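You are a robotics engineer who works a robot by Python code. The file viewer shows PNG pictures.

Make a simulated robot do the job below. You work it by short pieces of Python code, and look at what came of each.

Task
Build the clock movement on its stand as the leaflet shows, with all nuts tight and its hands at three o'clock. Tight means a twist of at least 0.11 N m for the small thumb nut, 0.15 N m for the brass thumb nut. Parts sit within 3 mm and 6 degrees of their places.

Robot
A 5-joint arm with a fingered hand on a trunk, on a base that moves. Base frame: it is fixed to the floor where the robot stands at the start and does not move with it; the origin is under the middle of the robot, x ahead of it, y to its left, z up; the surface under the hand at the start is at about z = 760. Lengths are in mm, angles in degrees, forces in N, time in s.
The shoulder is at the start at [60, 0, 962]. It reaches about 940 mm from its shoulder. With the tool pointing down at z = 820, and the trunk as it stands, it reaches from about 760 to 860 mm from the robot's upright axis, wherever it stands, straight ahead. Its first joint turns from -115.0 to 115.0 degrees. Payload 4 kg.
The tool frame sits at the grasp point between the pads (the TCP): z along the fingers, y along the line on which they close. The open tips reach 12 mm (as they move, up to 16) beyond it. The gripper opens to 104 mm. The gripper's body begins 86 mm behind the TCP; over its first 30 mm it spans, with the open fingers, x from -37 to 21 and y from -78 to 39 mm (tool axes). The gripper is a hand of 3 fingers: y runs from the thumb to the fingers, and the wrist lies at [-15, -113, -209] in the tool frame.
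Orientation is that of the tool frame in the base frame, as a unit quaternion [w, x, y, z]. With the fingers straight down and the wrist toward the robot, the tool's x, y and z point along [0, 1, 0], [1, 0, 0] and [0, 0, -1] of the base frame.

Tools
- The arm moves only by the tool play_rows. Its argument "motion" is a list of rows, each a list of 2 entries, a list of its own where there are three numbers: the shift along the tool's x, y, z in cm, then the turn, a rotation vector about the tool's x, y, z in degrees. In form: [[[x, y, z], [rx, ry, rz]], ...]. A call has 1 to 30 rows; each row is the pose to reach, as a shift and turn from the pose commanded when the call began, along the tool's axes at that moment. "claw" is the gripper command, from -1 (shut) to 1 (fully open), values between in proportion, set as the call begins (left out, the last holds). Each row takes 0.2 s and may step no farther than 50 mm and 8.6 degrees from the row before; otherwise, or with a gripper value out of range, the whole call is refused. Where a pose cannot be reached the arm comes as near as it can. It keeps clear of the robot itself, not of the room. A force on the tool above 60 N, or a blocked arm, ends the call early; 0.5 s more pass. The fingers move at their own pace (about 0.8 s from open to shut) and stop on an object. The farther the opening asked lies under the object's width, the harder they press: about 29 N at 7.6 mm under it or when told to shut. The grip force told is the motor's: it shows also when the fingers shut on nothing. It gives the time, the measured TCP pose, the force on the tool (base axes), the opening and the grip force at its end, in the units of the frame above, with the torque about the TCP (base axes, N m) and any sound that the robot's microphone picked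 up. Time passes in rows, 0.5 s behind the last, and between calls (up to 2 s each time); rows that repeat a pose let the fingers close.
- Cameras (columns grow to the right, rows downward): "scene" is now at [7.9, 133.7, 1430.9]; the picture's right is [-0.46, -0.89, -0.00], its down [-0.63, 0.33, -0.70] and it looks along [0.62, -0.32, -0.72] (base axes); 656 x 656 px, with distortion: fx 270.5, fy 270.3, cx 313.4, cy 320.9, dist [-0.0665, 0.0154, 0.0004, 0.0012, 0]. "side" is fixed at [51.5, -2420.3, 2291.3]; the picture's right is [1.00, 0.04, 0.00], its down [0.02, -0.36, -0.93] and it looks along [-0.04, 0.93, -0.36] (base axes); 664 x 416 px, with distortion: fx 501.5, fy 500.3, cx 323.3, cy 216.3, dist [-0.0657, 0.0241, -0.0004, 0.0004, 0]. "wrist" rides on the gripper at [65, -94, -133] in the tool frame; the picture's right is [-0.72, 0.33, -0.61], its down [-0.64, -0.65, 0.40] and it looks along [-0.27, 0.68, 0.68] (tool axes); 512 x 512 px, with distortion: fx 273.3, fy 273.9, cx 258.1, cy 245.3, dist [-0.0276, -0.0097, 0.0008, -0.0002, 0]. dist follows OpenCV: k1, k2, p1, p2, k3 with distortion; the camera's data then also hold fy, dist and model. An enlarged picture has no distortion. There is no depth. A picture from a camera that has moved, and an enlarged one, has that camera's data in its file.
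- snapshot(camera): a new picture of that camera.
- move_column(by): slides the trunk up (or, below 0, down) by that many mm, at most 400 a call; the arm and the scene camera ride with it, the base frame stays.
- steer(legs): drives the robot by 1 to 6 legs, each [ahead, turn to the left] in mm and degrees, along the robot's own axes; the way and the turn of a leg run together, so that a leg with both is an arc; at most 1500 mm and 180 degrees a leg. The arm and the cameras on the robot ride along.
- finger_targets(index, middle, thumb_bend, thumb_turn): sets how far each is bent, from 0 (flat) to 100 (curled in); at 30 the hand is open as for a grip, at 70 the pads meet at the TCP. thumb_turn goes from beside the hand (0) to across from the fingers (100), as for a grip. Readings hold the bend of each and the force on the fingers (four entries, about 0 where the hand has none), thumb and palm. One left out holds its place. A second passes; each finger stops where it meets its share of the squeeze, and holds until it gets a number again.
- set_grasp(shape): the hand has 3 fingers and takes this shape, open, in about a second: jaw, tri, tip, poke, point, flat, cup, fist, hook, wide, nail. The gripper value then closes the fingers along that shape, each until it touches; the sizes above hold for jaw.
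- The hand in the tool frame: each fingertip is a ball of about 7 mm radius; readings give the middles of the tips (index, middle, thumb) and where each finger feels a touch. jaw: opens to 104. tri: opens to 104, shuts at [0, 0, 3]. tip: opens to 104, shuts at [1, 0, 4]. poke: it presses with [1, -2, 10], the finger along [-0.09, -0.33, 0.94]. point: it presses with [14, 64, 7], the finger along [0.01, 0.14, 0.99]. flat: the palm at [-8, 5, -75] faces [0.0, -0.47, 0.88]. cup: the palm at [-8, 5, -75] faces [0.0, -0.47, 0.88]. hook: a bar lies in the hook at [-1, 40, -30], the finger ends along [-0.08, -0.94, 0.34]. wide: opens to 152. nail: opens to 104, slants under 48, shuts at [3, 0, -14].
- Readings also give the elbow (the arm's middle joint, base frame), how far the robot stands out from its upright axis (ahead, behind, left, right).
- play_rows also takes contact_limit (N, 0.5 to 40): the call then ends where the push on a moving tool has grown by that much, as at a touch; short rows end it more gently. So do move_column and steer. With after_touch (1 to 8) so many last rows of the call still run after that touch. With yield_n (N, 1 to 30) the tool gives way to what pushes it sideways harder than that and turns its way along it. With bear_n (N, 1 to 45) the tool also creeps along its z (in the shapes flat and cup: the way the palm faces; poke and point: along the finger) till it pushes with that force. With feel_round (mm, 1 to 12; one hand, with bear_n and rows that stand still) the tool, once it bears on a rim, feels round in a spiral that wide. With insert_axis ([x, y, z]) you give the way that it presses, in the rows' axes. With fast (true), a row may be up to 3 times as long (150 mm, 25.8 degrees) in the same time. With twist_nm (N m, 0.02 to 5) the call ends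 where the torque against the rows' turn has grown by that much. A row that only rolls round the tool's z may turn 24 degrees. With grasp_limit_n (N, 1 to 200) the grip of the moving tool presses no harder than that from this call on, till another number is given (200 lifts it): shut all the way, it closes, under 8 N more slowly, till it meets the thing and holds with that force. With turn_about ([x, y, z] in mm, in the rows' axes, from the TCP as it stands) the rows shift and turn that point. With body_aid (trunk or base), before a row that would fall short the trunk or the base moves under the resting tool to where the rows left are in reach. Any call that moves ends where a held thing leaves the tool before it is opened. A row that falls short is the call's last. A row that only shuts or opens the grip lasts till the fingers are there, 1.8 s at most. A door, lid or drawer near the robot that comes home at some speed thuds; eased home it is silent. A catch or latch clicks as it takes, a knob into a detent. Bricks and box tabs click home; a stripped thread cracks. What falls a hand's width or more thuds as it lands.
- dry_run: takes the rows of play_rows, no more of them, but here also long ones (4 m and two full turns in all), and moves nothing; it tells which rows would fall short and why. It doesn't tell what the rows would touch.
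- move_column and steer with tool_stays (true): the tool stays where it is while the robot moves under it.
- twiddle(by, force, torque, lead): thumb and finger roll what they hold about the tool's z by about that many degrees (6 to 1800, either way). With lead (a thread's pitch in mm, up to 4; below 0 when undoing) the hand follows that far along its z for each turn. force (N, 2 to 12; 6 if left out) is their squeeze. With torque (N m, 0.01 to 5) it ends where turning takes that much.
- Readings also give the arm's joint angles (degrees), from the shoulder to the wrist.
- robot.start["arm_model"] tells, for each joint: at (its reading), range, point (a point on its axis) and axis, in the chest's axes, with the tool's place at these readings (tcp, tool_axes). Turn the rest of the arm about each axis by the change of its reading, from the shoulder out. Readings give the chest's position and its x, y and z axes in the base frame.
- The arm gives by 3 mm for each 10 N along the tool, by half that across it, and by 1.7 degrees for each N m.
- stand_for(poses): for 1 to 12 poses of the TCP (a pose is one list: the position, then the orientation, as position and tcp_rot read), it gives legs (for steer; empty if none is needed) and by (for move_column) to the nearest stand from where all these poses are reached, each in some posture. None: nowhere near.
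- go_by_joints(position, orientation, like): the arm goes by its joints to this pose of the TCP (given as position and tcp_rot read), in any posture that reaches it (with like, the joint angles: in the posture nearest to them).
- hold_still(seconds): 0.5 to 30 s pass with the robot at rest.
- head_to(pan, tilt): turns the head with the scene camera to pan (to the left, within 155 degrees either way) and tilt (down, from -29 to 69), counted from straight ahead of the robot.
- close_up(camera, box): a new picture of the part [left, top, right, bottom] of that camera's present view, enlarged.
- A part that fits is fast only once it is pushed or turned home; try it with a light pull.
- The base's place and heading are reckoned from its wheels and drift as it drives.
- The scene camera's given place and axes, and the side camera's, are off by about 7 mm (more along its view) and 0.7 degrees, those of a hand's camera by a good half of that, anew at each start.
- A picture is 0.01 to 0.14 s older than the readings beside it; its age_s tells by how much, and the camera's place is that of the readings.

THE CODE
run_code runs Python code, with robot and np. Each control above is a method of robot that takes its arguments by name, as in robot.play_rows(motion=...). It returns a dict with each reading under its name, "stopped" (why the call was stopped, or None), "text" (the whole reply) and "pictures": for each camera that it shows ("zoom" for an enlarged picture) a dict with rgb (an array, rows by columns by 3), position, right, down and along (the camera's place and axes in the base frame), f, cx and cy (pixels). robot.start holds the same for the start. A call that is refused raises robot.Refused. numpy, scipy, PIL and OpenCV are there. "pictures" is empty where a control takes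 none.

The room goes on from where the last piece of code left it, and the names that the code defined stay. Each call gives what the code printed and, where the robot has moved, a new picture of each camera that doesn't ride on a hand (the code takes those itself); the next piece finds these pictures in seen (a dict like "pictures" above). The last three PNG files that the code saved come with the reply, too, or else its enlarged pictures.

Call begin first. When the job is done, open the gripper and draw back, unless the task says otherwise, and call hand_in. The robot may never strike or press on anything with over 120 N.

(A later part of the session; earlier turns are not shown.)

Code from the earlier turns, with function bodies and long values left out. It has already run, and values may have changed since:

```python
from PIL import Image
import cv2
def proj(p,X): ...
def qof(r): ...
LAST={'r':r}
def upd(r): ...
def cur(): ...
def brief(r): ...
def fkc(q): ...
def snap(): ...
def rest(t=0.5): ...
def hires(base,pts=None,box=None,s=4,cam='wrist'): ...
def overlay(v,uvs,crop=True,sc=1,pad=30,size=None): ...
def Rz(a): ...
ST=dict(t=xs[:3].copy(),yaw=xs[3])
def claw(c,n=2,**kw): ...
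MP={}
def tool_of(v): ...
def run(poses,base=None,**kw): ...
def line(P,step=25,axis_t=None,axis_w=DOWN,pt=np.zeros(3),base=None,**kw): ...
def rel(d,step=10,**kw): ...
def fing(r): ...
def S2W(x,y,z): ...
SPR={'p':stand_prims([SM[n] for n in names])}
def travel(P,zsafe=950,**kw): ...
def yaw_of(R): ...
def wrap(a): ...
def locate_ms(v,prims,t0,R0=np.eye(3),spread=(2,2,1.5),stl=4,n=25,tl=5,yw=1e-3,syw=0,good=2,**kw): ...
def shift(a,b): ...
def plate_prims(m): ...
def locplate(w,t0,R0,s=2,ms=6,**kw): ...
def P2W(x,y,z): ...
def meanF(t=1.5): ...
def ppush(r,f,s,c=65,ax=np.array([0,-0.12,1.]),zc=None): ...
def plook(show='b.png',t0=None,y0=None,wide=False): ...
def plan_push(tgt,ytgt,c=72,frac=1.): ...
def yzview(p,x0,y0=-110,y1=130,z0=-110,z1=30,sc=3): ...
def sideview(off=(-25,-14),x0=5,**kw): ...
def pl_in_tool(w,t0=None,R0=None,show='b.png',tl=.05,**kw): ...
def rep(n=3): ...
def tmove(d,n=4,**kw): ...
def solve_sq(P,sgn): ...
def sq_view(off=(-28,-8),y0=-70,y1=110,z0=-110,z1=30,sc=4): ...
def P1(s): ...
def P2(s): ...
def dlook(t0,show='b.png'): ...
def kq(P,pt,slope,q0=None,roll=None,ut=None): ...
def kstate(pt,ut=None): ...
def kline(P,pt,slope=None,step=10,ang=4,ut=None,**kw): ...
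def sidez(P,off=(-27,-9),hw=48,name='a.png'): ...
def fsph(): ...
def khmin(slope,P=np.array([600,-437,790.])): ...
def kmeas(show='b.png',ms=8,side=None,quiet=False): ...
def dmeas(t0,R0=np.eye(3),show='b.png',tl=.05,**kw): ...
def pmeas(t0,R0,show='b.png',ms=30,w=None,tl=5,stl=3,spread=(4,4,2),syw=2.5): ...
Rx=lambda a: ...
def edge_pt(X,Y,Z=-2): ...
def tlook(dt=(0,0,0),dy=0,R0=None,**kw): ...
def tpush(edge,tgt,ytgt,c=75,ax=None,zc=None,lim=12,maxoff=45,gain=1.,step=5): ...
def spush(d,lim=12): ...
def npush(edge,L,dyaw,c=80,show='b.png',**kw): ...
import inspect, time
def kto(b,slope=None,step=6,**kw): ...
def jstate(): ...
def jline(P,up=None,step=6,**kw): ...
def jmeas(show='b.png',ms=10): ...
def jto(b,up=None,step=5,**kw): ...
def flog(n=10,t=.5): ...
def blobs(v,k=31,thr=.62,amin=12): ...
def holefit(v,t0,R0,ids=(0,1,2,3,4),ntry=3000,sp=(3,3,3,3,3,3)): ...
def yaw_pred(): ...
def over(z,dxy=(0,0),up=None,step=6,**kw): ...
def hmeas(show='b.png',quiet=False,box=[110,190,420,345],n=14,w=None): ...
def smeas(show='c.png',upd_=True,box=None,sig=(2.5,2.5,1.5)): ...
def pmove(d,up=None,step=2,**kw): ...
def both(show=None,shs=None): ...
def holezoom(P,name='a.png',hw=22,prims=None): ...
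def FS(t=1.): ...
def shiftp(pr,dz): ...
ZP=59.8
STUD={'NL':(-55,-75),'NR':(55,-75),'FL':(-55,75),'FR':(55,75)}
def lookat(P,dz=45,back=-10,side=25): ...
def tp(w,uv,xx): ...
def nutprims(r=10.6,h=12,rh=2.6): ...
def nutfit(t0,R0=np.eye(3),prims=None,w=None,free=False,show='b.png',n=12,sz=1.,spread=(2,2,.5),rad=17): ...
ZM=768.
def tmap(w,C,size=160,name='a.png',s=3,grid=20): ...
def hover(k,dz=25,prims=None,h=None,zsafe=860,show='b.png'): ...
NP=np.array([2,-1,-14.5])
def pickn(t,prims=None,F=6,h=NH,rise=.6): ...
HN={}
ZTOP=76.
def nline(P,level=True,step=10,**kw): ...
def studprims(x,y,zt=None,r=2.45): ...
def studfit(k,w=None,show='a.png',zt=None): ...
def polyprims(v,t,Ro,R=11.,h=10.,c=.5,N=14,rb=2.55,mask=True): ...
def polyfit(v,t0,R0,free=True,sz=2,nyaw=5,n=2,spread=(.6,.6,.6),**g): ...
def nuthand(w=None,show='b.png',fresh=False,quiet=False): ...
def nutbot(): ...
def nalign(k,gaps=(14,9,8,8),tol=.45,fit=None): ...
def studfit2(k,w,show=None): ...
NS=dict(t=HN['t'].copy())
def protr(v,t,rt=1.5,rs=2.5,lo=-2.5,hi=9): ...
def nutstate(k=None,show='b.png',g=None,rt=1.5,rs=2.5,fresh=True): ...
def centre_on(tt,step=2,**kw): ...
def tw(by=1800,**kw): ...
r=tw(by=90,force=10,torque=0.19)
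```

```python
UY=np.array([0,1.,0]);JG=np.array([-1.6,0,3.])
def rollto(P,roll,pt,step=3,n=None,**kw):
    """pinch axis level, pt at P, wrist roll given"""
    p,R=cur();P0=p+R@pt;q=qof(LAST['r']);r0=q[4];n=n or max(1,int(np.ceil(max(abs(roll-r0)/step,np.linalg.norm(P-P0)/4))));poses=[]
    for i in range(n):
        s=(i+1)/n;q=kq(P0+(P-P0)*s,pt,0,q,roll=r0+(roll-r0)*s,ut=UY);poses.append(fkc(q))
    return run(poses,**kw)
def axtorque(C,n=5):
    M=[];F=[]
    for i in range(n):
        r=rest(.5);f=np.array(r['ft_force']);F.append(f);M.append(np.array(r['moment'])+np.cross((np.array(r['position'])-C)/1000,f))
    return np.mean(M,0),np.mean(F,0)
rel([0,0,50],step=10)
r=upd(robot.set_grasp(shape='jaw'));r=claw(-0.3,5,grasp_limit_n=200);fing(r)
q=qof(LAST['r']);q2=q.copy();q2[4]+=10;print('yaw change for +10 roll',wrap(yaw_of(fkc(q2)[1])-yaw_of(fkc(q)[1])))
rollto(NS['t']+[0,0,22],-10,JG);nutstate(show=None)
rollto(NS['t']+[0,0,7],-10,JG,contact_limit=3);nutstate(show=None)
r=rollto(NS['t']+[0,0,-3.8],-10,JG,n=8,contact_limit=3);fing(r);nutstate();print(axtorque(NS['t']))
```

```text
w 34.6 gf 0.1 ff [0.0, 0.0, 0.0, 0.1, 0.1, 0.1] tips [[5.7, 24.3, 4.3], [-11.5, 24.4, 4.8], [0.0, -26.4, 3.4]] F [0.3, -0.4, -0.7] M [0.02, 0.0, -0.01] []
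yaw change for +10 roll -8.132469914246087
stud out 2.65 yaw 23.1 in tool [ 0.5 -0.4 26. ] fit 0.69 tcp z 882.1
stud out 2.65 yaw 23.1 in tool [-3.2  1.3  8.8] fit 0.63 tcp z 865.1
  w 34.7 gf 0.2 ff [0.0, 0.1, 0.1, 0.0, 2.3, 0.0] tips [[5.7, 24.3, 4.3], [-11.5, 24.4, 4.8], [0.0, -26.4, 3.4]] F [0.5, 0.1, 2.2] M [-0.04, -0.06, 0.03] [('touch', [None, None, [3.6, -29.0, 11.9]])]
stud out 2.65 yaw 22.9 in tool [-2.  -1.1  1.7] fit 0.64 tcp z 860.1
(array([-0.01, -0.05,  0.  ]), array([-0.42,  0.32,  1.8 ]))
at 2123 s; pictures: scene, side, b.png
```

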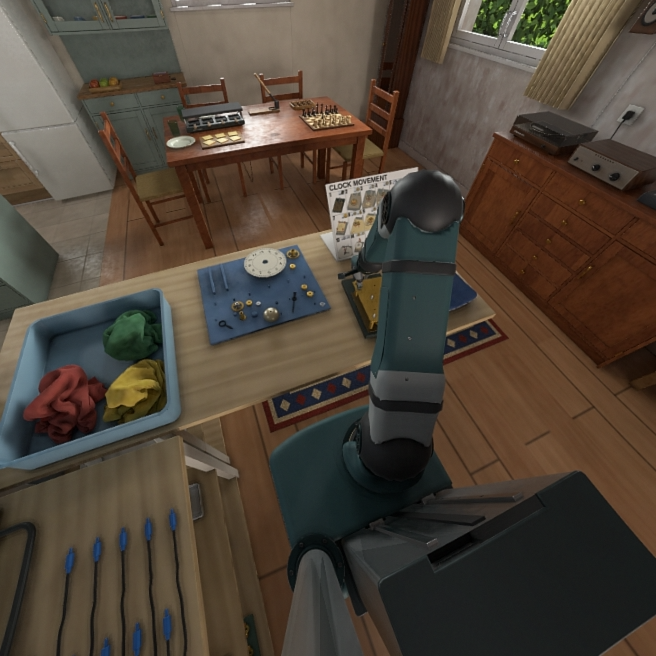

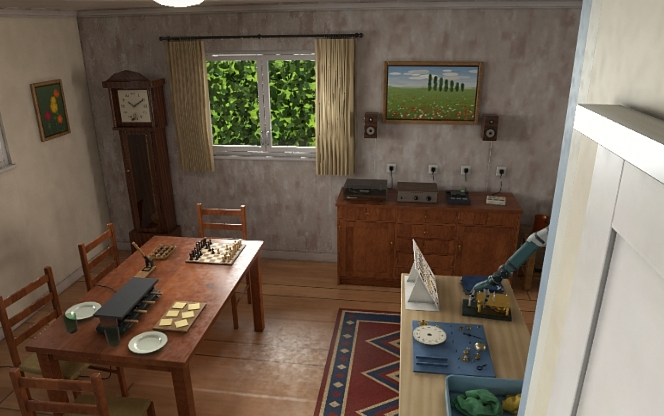

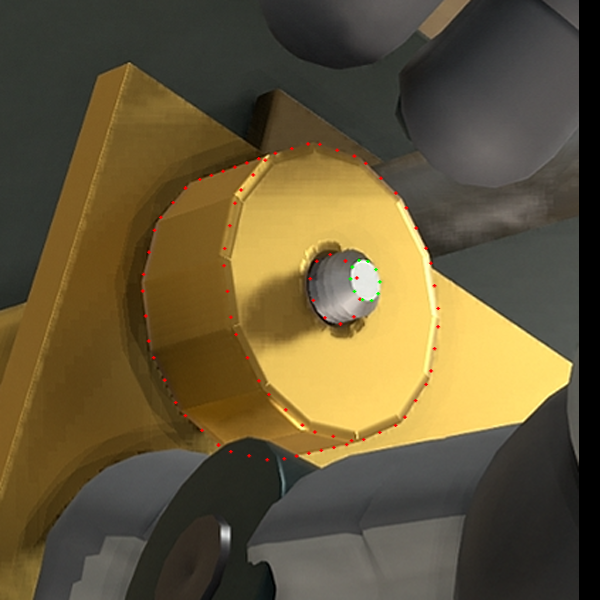

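```python
NS['t'][2]=856.3
p,R=cur();rollto(p+R@JG+[0,0,45],0,JG)
r=upd(robot.set_grasp(shape='nail'));r=claw(-0.38,5,grasp_limit_n=200)
NG=np.array([2.5,-2.5,-14.])
rollto(NS['t']+[0,0,14],-10,NG);nutstate(show=None)
rollto(NS['t']+[0,0,3],-10,NG,contact_limit=3);nutstate(show=None)
r=rollto(NS['t']+[0,0,-3.5],-10,NG,n=6,contact_limit=2.5);fing(r);nutstate(show='a.png')
M0,F0=axtorque(NS['t']);print(M0,F0)
r=claw(-1,6);fing(r);flog(2,.5);print(axtorque(NS['t']));nutstate()
```

```text
stud out 2.65 yaw 23.6 in tool [ 5.5 -3.5 -0.6] fit 0.67 tcp z 856.5
stud out 2.65 yaw 23.1 in tool [  3.3  -1.9 -11. ] fit 0.69 tcp z 846.8
  w 32.5 gf 0.0 ff [0.1, 0.0, 0.1, 0.1, 0.0, 0.0] tips [[3.0, 23.3, -14.4], [-8.9, -4.0, -46.6], [1.9, -24.2, -15.9]] F [0.1, 0.3, -0.5] M [-0.01, -0.04, 0.0] []
stud out 2.65 yaw 23.0 in tool [  1.6  -3.3 -17.8] fit 0.8 tcp z 839.3
[ 0.02 -0.    0.01] [0.02 0.2  0.1 ]
  w 13.7 gf 17.3 ff [12.2, 0.0, 0.0, 0.1, 17.8, 0.0] tips [[5.0, 12.7, -13.9], [-8.7, -4.4, -54.6], [1.8, -16.1, -16.0]] F [5.6, -0.3, 2.4] M [-0.01, 0.07, 0.02] [('touch', [[3.2, 9.0, -14.7], None, [2.6, -11.4, -15.9]])]
2139.4 [2.7, 11.6, -15.2] [-9.1, -2.5, -55.3] [1.8, -16.1, -16.0] ff [17.9, 0.0, 22.6, 0.1] gf 21.5 F [4.4, -2.7, 2.1] touch [[2.5, 8.8, -14.1], None, [1.9, -10.8, -14.7]]
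2139.9 [2.7, 11.6, -15.2] [-9.0, -3.2, -56.1] [1.8, -16.1, -16.0] ff [19.7, 0.0, 25.6, 0.0] gf 26.0 F [5.6, -2.0, 1.1] touch [[1.7, 9.0, -14.1], None, [1.2, -11.2, -15.1]]
(array([-0.  , -0.01,  0.07]), array([ 5.72, -1.76,  1.86]))
stud out 2.70 yaw 22.6 in tool [  0.2  -1.1 -18.2] fit 0.73 tcp z 838.8
at 2142 s; pictures: scene, side, a.png, b.png
```

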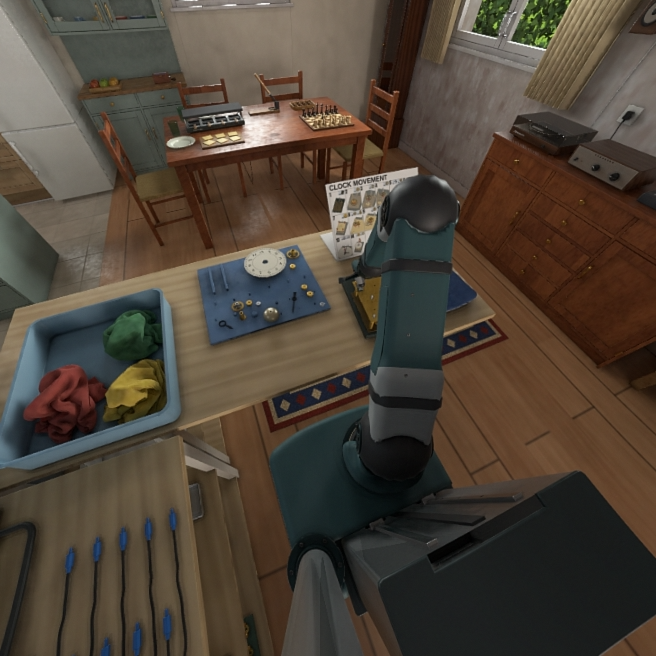

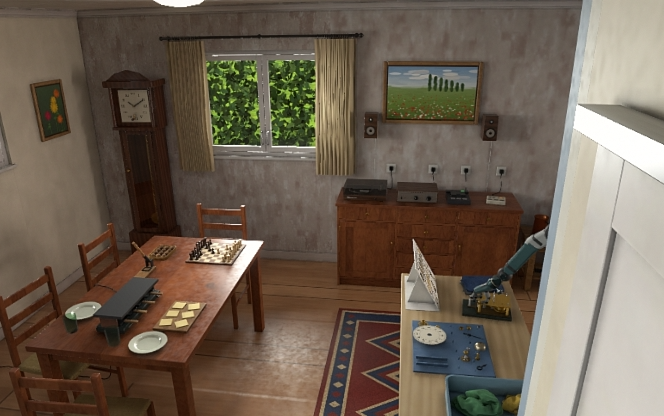

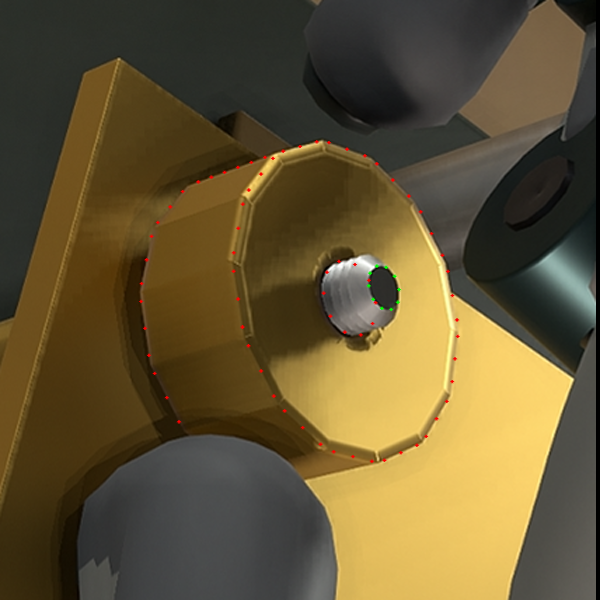

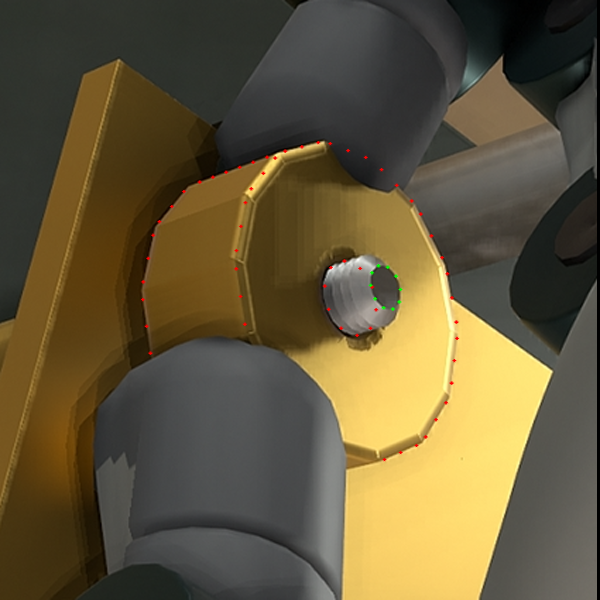

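```python
def rstep(d,pt=None):
    pt=np.array([2,-1.3,-15]) if pt is None else pt;p,R=cur();return rollto(p+R@pt,qof(LAST['r'])[4]+d,pt,n=max(1,int(np.ceil(abs(d)/2))))
for i in range(8):
    r=rstep(3);M,F=axtorque(NS['t'],3);r=LAST['r'];print('roll',qof(r)[4],'M',M.round(2),'F',F.round(1),r['fingertips'][0],r['fingertips'][2],r['finger forces'][0],r['finger forces'][4],end=' | ');nutstate()
    if M[2]>0.2: break
```

```text
roll -7.1 M [0.01 0.02 0.13] F [ 3.9 -0.3  0.5] [2.8, 12.5, -13.0] [2.3, -14.8, -14.7] 27.2 30.8 | stud out 2.70 yaw 20.2 in tool [ -0.6  -0.6 -18. ] fit 0.71 tcp z 839.0
roll -4.1 M [-0.01  0.    0.16] F [ 5.5 -2.2  1.1] [2.8, 12.5, -13.0] [2.3, -14.8, -14.7] 27.0 32.2 | stud out 2.65 yaw 17.9 in tool [ -0.3  -0.7 -18.1] fit 0.73 tcp z 839.0
roll -1.4 M [-0.02  0.    0.18] F [ 4.8 -4.1  1. ] [2.8, 12.5, -13.0] [3.7, -14.6, -15.1] 26.4 31.6 | stud out 2.70 yaw 12.9 in tool [  0.3  -0.8 -18.2] fit 0.76 tcp z 838.9
roll 1.9 M [ 0.01 -0.01  0.18] F [ 6.3 -1.5  0.8] [2.8, 12.5, -13.0] [1.7, -15.3, -15.1] 25.3 31.7 | stud out 2.70 yaw 11.9 in tool [ -0.2  -0.6 -18.3] fit 0.76 tcp z 838.3
roll 4.9 M [-0.01  0.02  0.13] F [ 3.4 -7.7  0.9] [2.8, 12.5, -13.0] [1.7, -15.3, -15.1] 28.7 33.5 | stud out 2.70 yaw 9.0 in tool [  0.5  -0.7 -18.4] fit 0.77 tcp z 838.2
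roll 8.0 M [-0.01  0.02  0.14] F [ 2.4 -7.2  1.5] [2.8, 12.5, -13.0] [1.7, -15.3, -15.1] 27.6 32.5 | stud out 2.70 yaw 6.9 in tool [  0.5  -0.6 -18.4] fit 0.78 tcp z 838.2
roll 10.8 M [-0.01  0.02  0.2 ] F [ 1.8 -9.3  1.8] [3.6, 12.8, -13.7] [2.2, -15.6, -14.9] 29.4 34.6 | stud out 2.70 yaw 6.5 in tool [  0.6  -0.5 -18.5] fit 0.76 tcp z 839.1
roll 13.6 M [-0.02  0.02  0.2 ] F [ 0.  -8.6  1.6] [3.6, 12.8, -13.7] [1.1, -15.1, -15.1] 30.4 33.4 | stud out 2.65 yaw 5.9 in tool [  0.4  -0.3 -18.5] fit 0.77 tcp z 838.9
at 2160 s; pictures: scene, side, b.png
```

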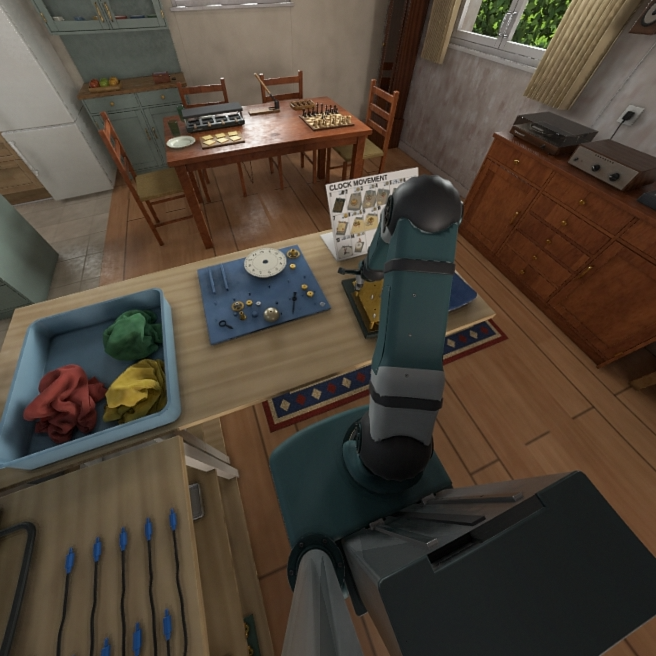

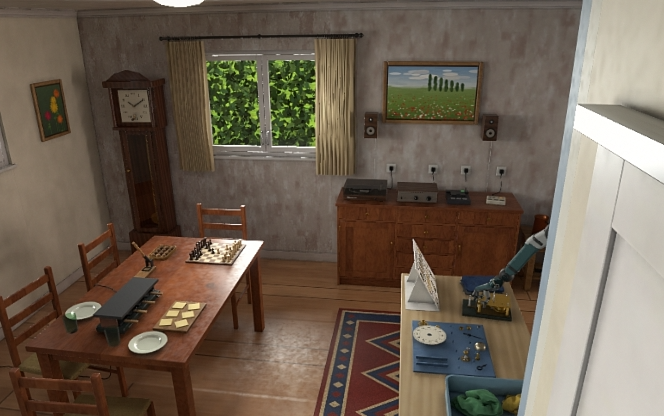

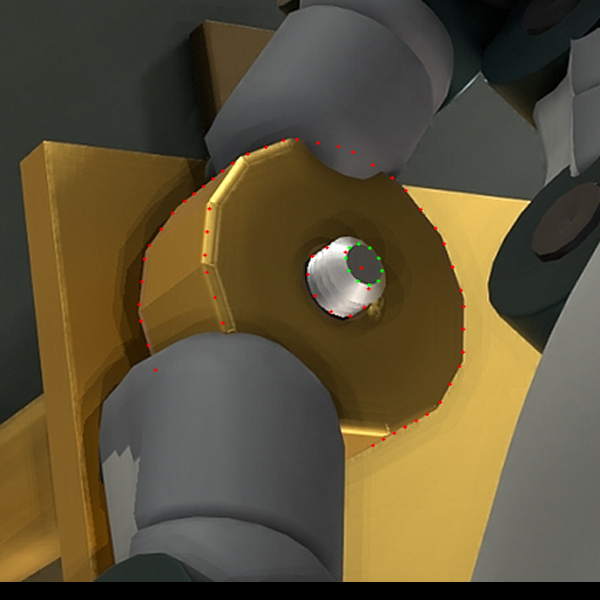

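```python
r=claw(-0.38,4);fing(r);nutstate(show=None)
p,R=cur();rollto(p+R@NG+[0,0,30],0,NG)
TIGHT={'FL':0.20}
def getnut(k,g=dict(h=10.),htop=13.,F=9,zsafe=900):
    HN['g']=g;P=MP[k].copy();P[2]=ZM+htop;rr=g.get('R',11)+8
    travel([P[0],P[1],P[2]+45],zsafe=zsafe);line(P+[0,0,24],pt=NP,step=10)
    def fit(P,sp,show=None):
        w=snap();v=hires(w,[P+[a,b,c] for a in(-rr,rr) for b in(-rr,rr) for c in(-12,3)],s=5)
        if sp>1.5:
            pr=[('far',0,0,-.3,g.get('R',11)-.25,16,85),('near',0,0,-.2,g.get('R',11)-.4,12,75),('circ',0,0,0,g.get('rb',2.6),10),('near',0,0,-g['h']+.3,g.get('R',11)-.2,9,65)]
            P,_,_=locate_ms(v,pr,P,n=25,stl=0,tl=.05,spread=(sp,sp,.3),sig=(5,5,.7),ranges=(14,9,6,4,3))
        t,Ro,info=polyfit(v,P,np.eye(3),free=False,sz=1.5,nyaw=6,n=3,**g)
        if show: Image.fromarray(overlay(v,info['uv'],size=500,pad=70)).save(show)
        return t,info
    t,info=fit(P,3);print(k,t.round(1),(t-P).round(1),info['score'])
    if info['score']<.5: print('bad fit');return False
    line(t+[0,0,8],pt=NP,step=6,contact_limit=3)
    t,info=fit(t,1,'a.png');p,R=cur();e=t-(p+R@NP);print('  offset',e.round(1),info['score'])
    P=p+R@NP+[e[0],e[1],0];line([P[0],P[1],t[2]+2],pt=NP,step=3,contact_limit=3)
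    r=line([P[0],P[1],ZM+4],pt=NP,step=1.2,contact_limit=2);p,R=cur();print('  touch at NP z %.1f'%(p+R@NP)[2],r.get('touch'))
    rel([0,0,.6]);r=claw(-1,5,grasp_limit_n=6);r=claw(-1,3,grasp_limit_n=F);fing(r)
    r=rel([0,0,20],step=4);fing(r);nuthand(fresh=True);return True
NP=np.array([2,-2.5,-14.5])
getnut('n1')
```

```text
w 34.3 gf 0.0 ff [0.0, 0.1, 0.0, 0.0, 0.8, 0.0] tips [[2.3, 23.6, -14.5], [-8.6, -5.0, -46.9], [2.4, -26.6, -14.4]] F [-0.3, -1.2, 0.4] M [-0.01, -0.04, 0.04] [('touch', [None, None, [-2.1, -27.5, -8.3]])]
stud out 2.70 yaw 3.3 in tool [ -0.2   0.2 -18.6] fit 0.82 tcp z 839.1
n1 [ 638.6 -205.   779.9] [-4.3 -0.3 -1.1] 0.74
  offset [ 0.9 -1.  -6.3] 0.79
STOP: stopped in row 8: the force on the tool changed by as much as was asked; the commanded pose now lies on the row's line, as far along as the tool got
  touch at NP z 777.4 [[4.4, 18.6, -6.6], None, None]
  w 16.2 gf 4.0 ff [5.2, 0.0, 0.0, 0.0, 5.0, 0.0] tips [[3.0, 14.8, -14.6], [-8.8, -2.1, -58.4], [1.9, -17.2, -14.9]] F [-0.1, 1.2, 0.5] M [0.0, 0.01, -0.02] [('touch', [[3.1, 9.9, -14.3], None, [2.1, -10.5, -15.0]])]
  w 16.2 gf 4.4 ff [4.5, 0.0, 0.0, 0.0, 4.2, 0.0] tips [[3.1, 14.0, -13.0], [-8.4, -2.3, -55.7], [1.5, -17.4, -15.1]] F [-1.0, 0.3, -0.4] M [0.0, -0.01, -0.05] [('touch', [[3.9, 9.2, -14.3], None, [0.3, -12.2, -15.3]])]
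nut in tool [  0.7  -0.6 -16.8] tilt [-1.9  2.3] world tilt [-2.  2.] 0.69 0.14 tips [  3.1  14.  -13. ] [  1.5 -17.4 -15.1]
at 2180 s; pictures: scene, side, a.png, b.png
```

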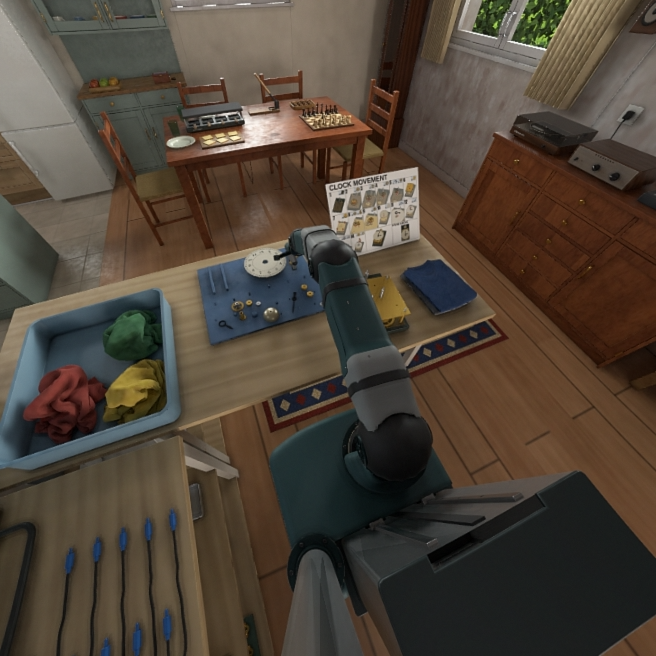

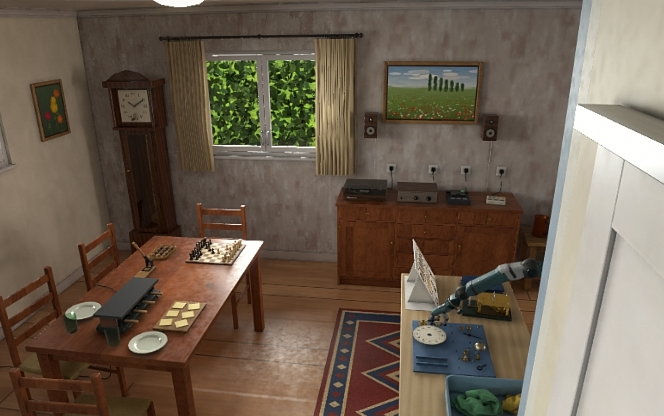

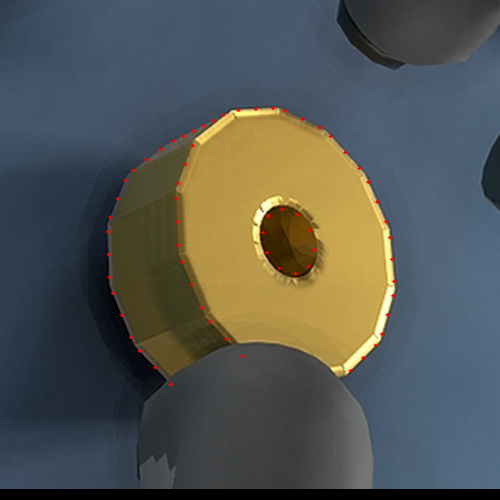

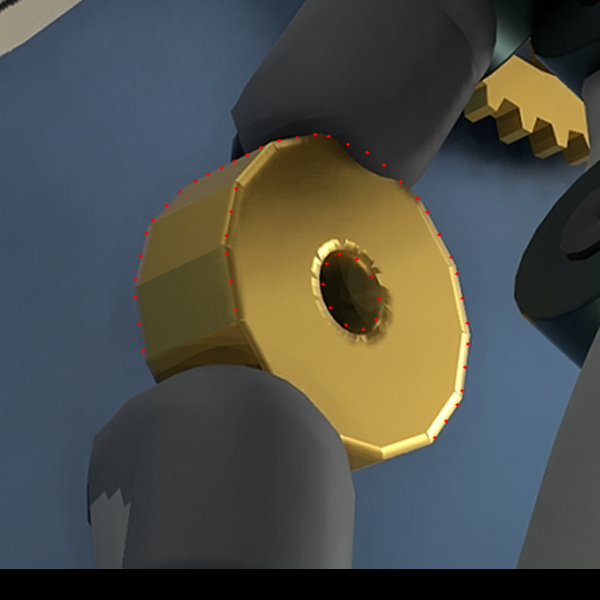

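```python
def nutbot(): return HN['tt']-HN['ax']*HN.get('H',13.)
def putnut(k,S=None,fit=None,depth=16,zs=915):
    p,R=cur();line([p[0],p[1],max(p[2],zs-10)],step=12)
    S=S2W(*STUD[k],ZTOP) if S is None else S
    line([S[0],S[1],zs],pt=nutbot(),step=20);line(S+[0,0,22],pt=nutbot(),step=8,contact_limit=3);fing(LAST['r'])
    if fit is None:
        w=snap();S,info,v=studfit(k,w,show=None);d=S-S2W(*STUD[k],ZTOP);print('stud shift',d.round(1),info['score']);ST['t']=ST['t']+d*(info['score']>.5)
    e=nalign(k,gaps=(12,7,7,7,7),fit=fit)
    return e
def slide_on(e,depth=15.5,lim=1.8):
    p,R=cur();B0=p+R@nutbot();ZS0=B0[2]+e[2]
    r=line(B0+[e[0]*.5,e[1]*.5,e[2]-depth],pt=nutbot(),step=1.,contact_limit=lim);fing(r)
    nuthand();p,R=cur();d=ZS0-(p+R@nutbot())[2];print('bottom below stud top %.1f'%d);NS['t']=HN['t'].copy();return d
e=putnut('FR')
if np.hypot(*e[:2])<.8: slide_on(e)
```

```text
w 13.5 gf 3.9 ff [4.7, 0.0, 0.0, 0.1, 4.2, 0.1] tips [[3.1, 12.5, -14.5], [-8.2, -3.4, -55.3], [2.8, -15.6, -14.7]] F [-0.5, -0.3, 1.1] M [0.01, -0.02, 0.02] [('touch', [[1.4, 7.4, -13.6], None, [1.0, -10.6, -14.3]])]
stud shift [ 0.   0.6 -0.8] 0.55
nut in tool [ -2.4  -0.6 -16.7] tilt [-3.1  1.8] world tilt [0.3 3.6] 0.74 0.14 tips [  3.1  12.5 -14.5] [  2.8 -15.6 -14.7]
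  err [ -1.26   0.6  -23.25] 0.58 0.74
  err [ -1.42  -1.91 -11.38] 0.44 0.73
  err [ 0.36  0.86 -8.49] 0.26 0.74
  err [ 1.    0.47 -4.93] 0.23 0.73
  err [-1.21  1.81 -8.52] 0.35 0.73
  err [ 0.4  -1.55 -5.74] 0.28
at 2193 s; pictures: scene, side, b.png, a.png
```

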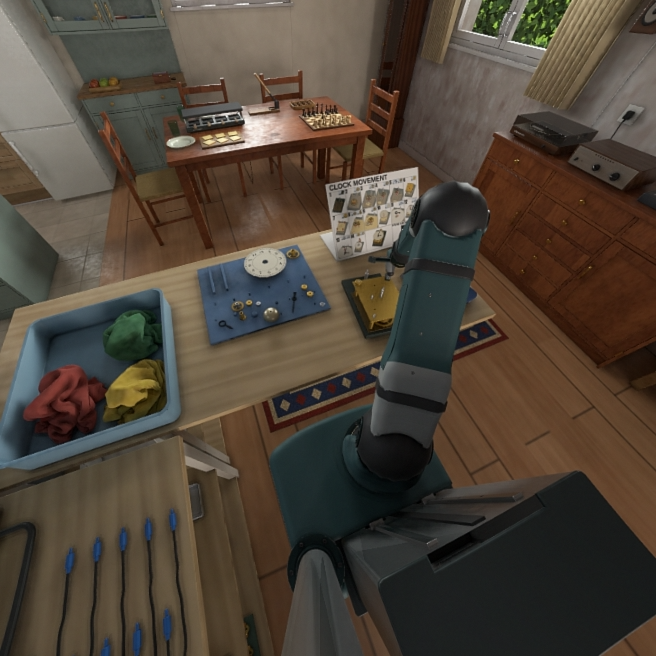

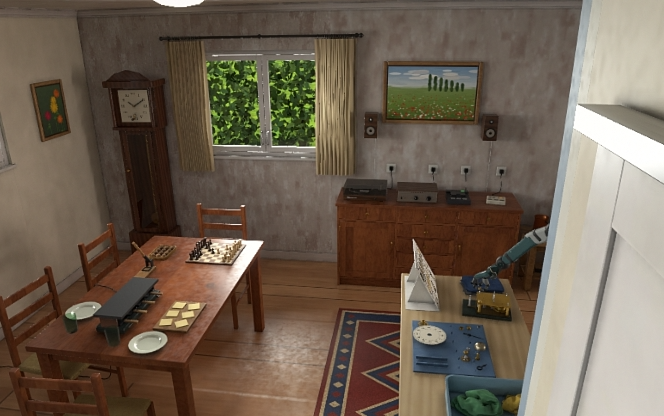

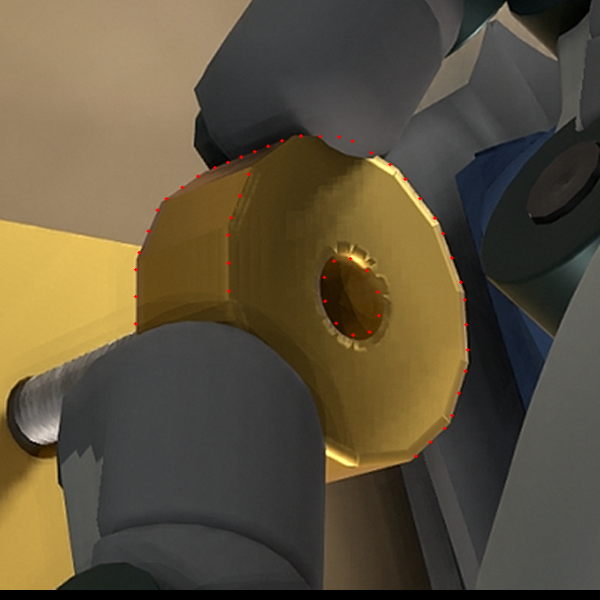

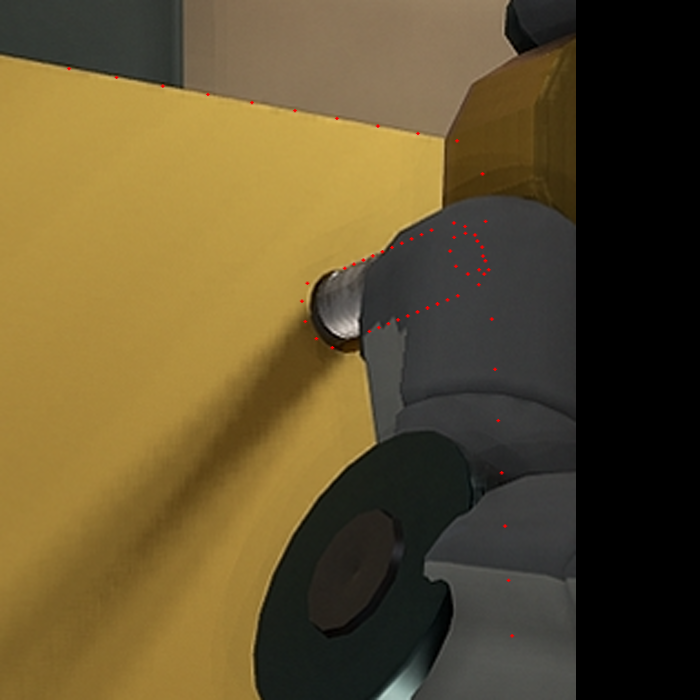

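```python
def handmask(v,X):
    """True where the point's surroundings show the grey hand"""
    uv=np.atleast_2d(proj(v,X));im=v['rgb'].astype(np.float32);H,Wd=im.shape[:2]
    if '_hm' not in v:
        g=cv2.GaussianBlur(im,(0,0),1.5);grey=((g.max(2)-g.min(2))<0.16*g.max(2)+3)&(g[...,2]>=g[...,0]-4)
        k=max(3,int(v['f']/273*7))|1;m=cv2.morphologyEx(grey.astype(np.uint8),cv2.MORPH_OPEN,cv2.getStructuringElement(cv2.MORPH_ELLIPSE,(2*k+1,2*k+1)))
        v['_hm']=m
    ins=(uv[:,0]>3)&(uv[:,0]<Wd-4)&(uv[:,1]>3)&(uv[:,1]<H-4);u=np.clip(uv.astype(int),0,[Wd-1,H-1])
    return ~ins
def bigfit(k,w,show='a.png',xy=None,zt=None,extra=None):
    x,y=STUD[k] if xy is None else xy;zt=ZTOP if zt is None else zt
    c=proj(w,S2W(x,y,ZP));box=[max(0,c[0]-120),max(0,c[1]-60),min(511,c[0]+25),min(511,c[1]+190)]
    v=hires(w,box=box,s=4)
    pr=[p for p in SPR['p']]+([('cyl',x,y,2.45,ZP+1,ZP+7,6),('near',x,y,ZP,2.9,9,75)] if extra is None else extra)
    t,Ro,info=locate_ms(v,pr,ST['t'],Rz(ST['yaw']),n=6,stl=0,tl=.06,yw=.25,syw=.1,spread=(.8,.8,.3),sig=(3,3,1.2),ranges=(12,8,6,4,3))
    if show: Image.fromarray(overlay(v,np.clip(info['uv'],0,[v['rgb'].shape[1],v['rgb'].shape[0]]),size=900,crop=False)).save(show)
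    return t+Ro@[x,y,zt],info,v
SPR['p']=[p for p in SPR['p'] if not(p[0]=='cyl' and p[1]==-55 and p[2]==75)]
for i in range(3):
    w=snap();S,info,v=bigfit('FR',w);p,R=tool_of(w);print((S-(p+R@nutbot())).round(2),info['score'],info['inl'],info['med'])
nuthand()
```

```text
[ 0.3  -1.24 -5.4 ] 0.25 0.27 0.52
[ 0.3  -1.26 -5.39] 0.24 0.26 0.49
[ 0.3  -1.24 -5.41] 0.25 0.29 0.53
nut in tool [ -2.1  -1.3 -16.6] tilt [-3.  -1.2] world tilt [2.3 2. ] 0.74 0.18 tips [  3.9  12.6 -14.2] [  2.9 -15.2 -14.5]
at 2193 s; pictures: a.png, b.png
```

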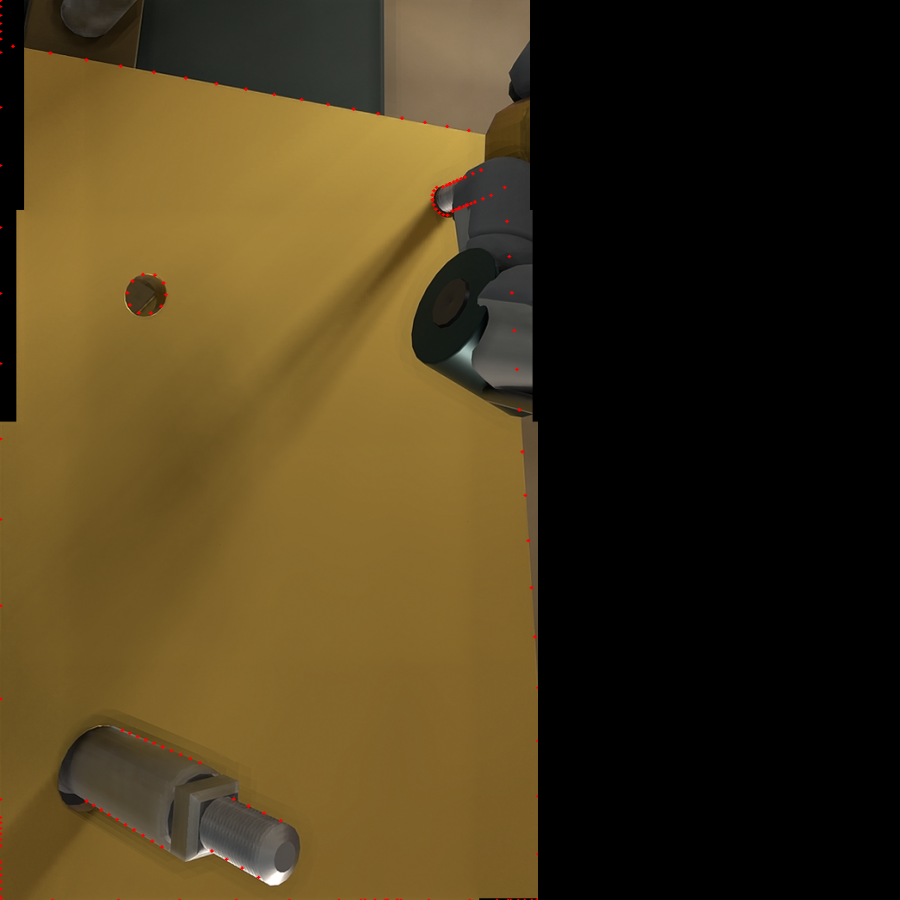

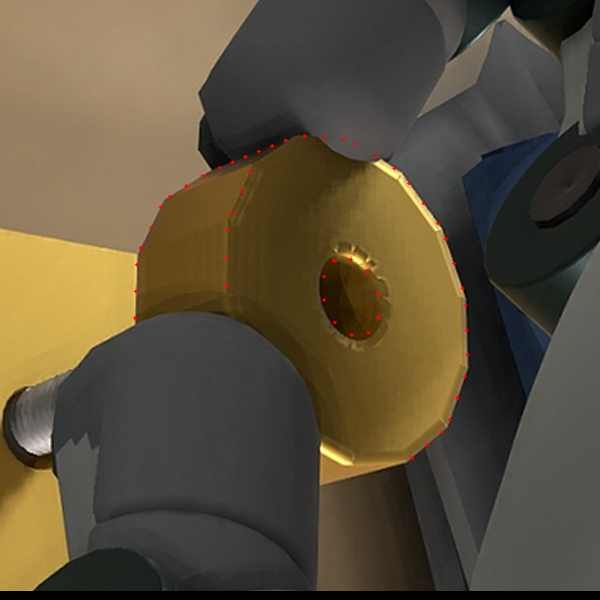

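```python
def nalign(k,gaps=(12,6,5,5,5),tol=.6,fit=None):
    fit=fit or bigfit
    for i,g in enumerate(list(gaps)+[None]):
        w=snap();S,info,v=fit(k,w);nuthand(w,quiet=i>0);p,R=tool_of(w);e=S-(p+R@nutbot());print('  err',e.round(2),info['score'],HN['score'],HN['tt'].round(1))
        if g is None or (np.hypot(*e[:2])<tol and -e[2]<8): return e
        p,R=cur();line(p+R@nutbot()+e*[.85,.85,1]+[0,0,g],pt=nutbot(),step=3,contact_limit=2)
e=nalign('FR',gaps=(4.5,4,4,4))
if np.hypot(*e[:2])<.9: slide_on(e)
```

```text
nut in tool [ -2.2  -1.3 -16.6] tilt [-3.  -1.2] world tilt [2.3 2.1] 0.74 0.13 tips [  3.9  12.6 -14.2] [  2.9 -15.2 -14.5]
  err [ 0.54 -1.14 -5.34] 0.24 0.74 [ -2.2  -1.3 -16.6]
  err [ 0.37 -0.6  -5.28] 0.25 0.73 [ -2.1  -1.3 -16.6]
  err [-0.24 -0.25 -4.5 ] 0.25 0.77 [ -2.1  -1.3 -16.6]
STOP: stopped in row 18: the force on the tool changed by as much as was asked; the commanded pose now lies on the row's line, as far along as the tool got
  w 13.3 gf 3.5 ff [5.3, 0.0, 0.0, 0.1, 4.7, 0.0] tips [[3.6, 13.2, -13.9], [-8.2, -3.4, -55.3], [3.5, -16.2, -14.8]] F [-2.5, -1.7, -1.6] M [0.06, -0.04, -0.03] [('touch', [[3.2, 8.3, -13.0], None, [1.9, -9.9, -15.8]])]
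nut in tool [ -1.1  -1.1 -16.6] tilt [-0.3  0.1] world tilt [-0. -0.] 0.67 0.12 tips [  3.6  13.2 -13.9] [  3.5 -16.2 -14.8]
bottom below stud top 12.7
at 2198 s; pictures: scene, side, a.png, b.png
```

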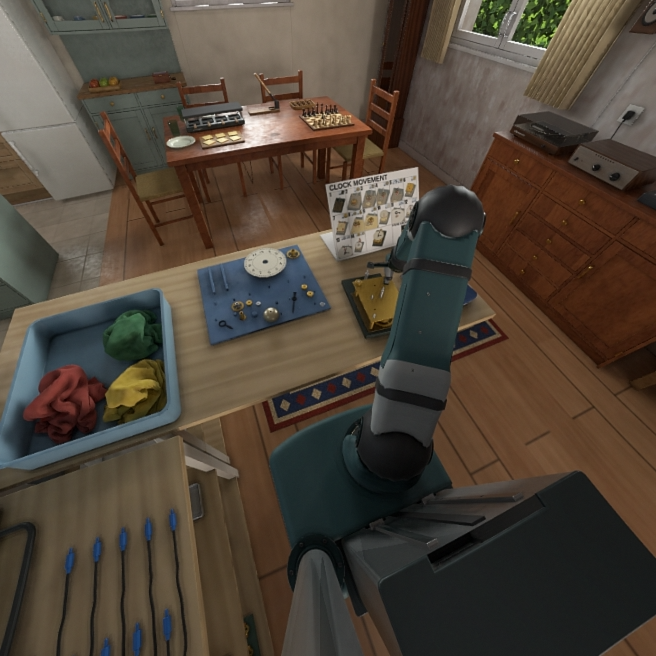

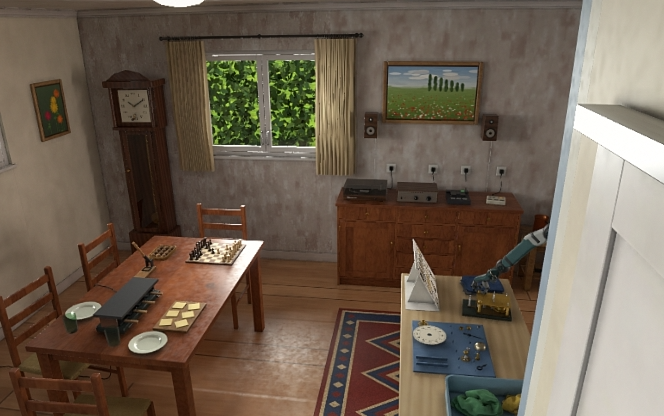

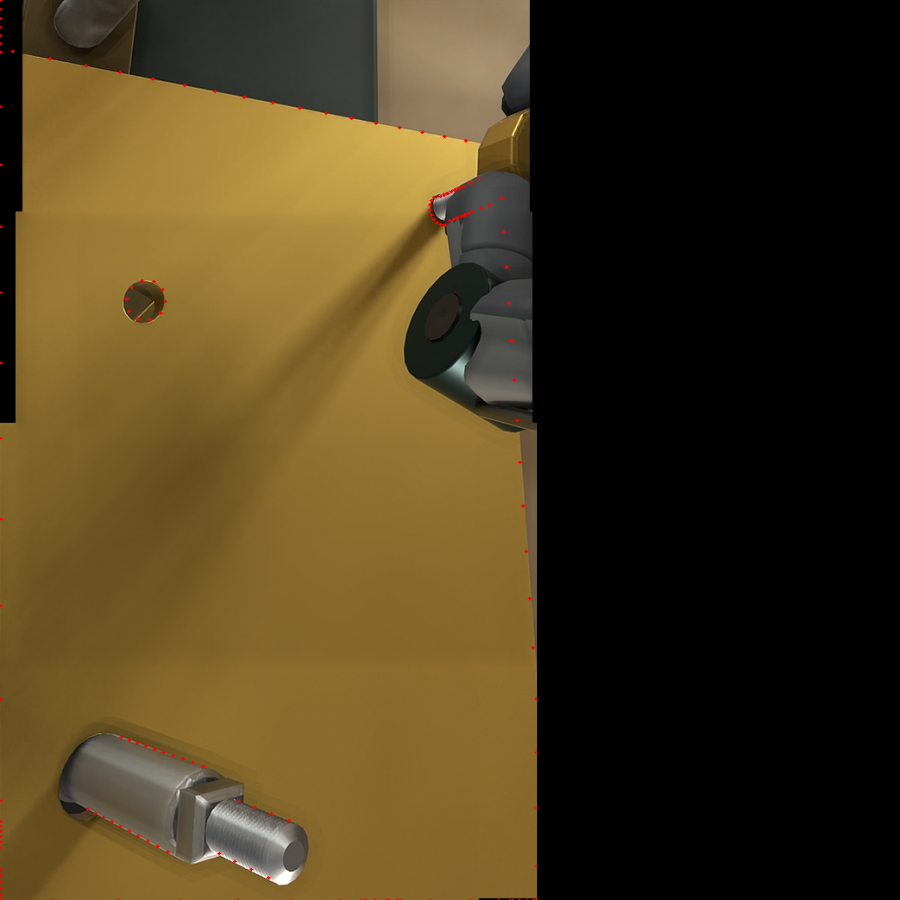

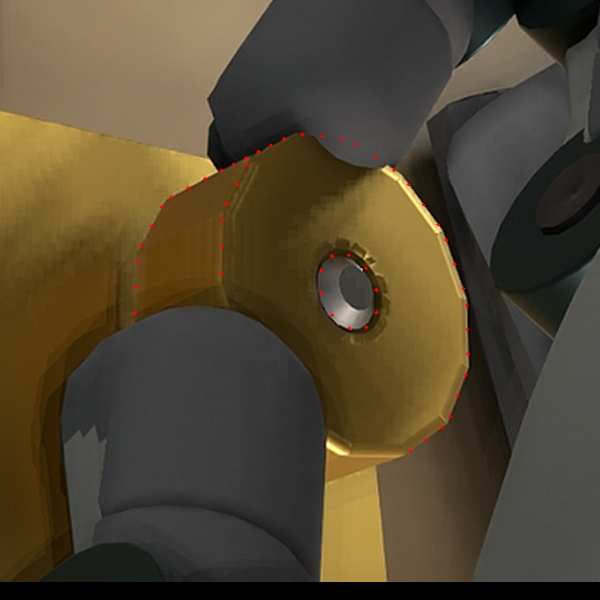

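```python
def rundown(seat=2.55,tt=(2.3,-2.5,-18),op=-0.42,n=8,**sk):
    r=claw(op,3,grasp_limit_n=200);h0=nutstate(show=None,**sk);stall=0
    for i in range(n):
        if i==0 or np.abs(NS['tt']-tt).max()>1.3:
            if i: claw(op,3)
            centre_on(tt);nutstate(show=None,**sk)
        r=tw(force=6);h=nutstate(**sk)
        stall=stall+1 if h-h0<.12 else 0;h0=h
        if r['stopped'] and (h>=seat or stall>=2): break
    return h
rundown()
```

```text
stud out 0.20 yaw 13.4 in tool [ -0.9  -0.9 -15.3] fit 0.78 tcp z 844.8
stud out 0.20 yaw 13.8 in tool [  1.4  -1.7 -17.9] fit 0.74 tcp z 841.7
  tw 2227.3 rolled 448.0 strokes 12 | None | [] [2.0, 17.6, -13.6] [3.9, -18.8, -14.3] 64s
stud out 1.55 yaw 21.6 in tool [  1.5  -1.8 -16.4] fit 0.78 tcp z 841.8
stud out 1.55 yaw 21.6 in tool [  2.9  -2.2 -17.9] fit 0.7 tcp z 839.7
  tw 2255.9 rolled 415.0 strokes 12 | None | [] [1.7, 18.9, -12.9] [3.1, -19.3, -14.7] 46s
stud out 2.70 yaw 25.3 in tool [  2.7  -1.9 -16.6] fit 0.78 tcp z 840.0
stud out 2.65 yaw 25.3 in tool [  3.3  -2.6 -17.5] fit 0.74 tcp z 839.9
  tw 2265.0 rolled 56.0 strokes 2 | it turns too hard, or the strokes slip, at about 0.34 N m | ['stopped: it turns too hard, or the strokes slip, at about 0.34 N m'] [3.4, 19.5, -12.0] [3.5, -22.1, -15.1] 15s
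stud out 2.65 yaw 12.1 in tool [  1.9  -3.7 -17.8] fit 0.68 tcp z 839.8
at 2265 s; pictures: scene, side, b.png
```

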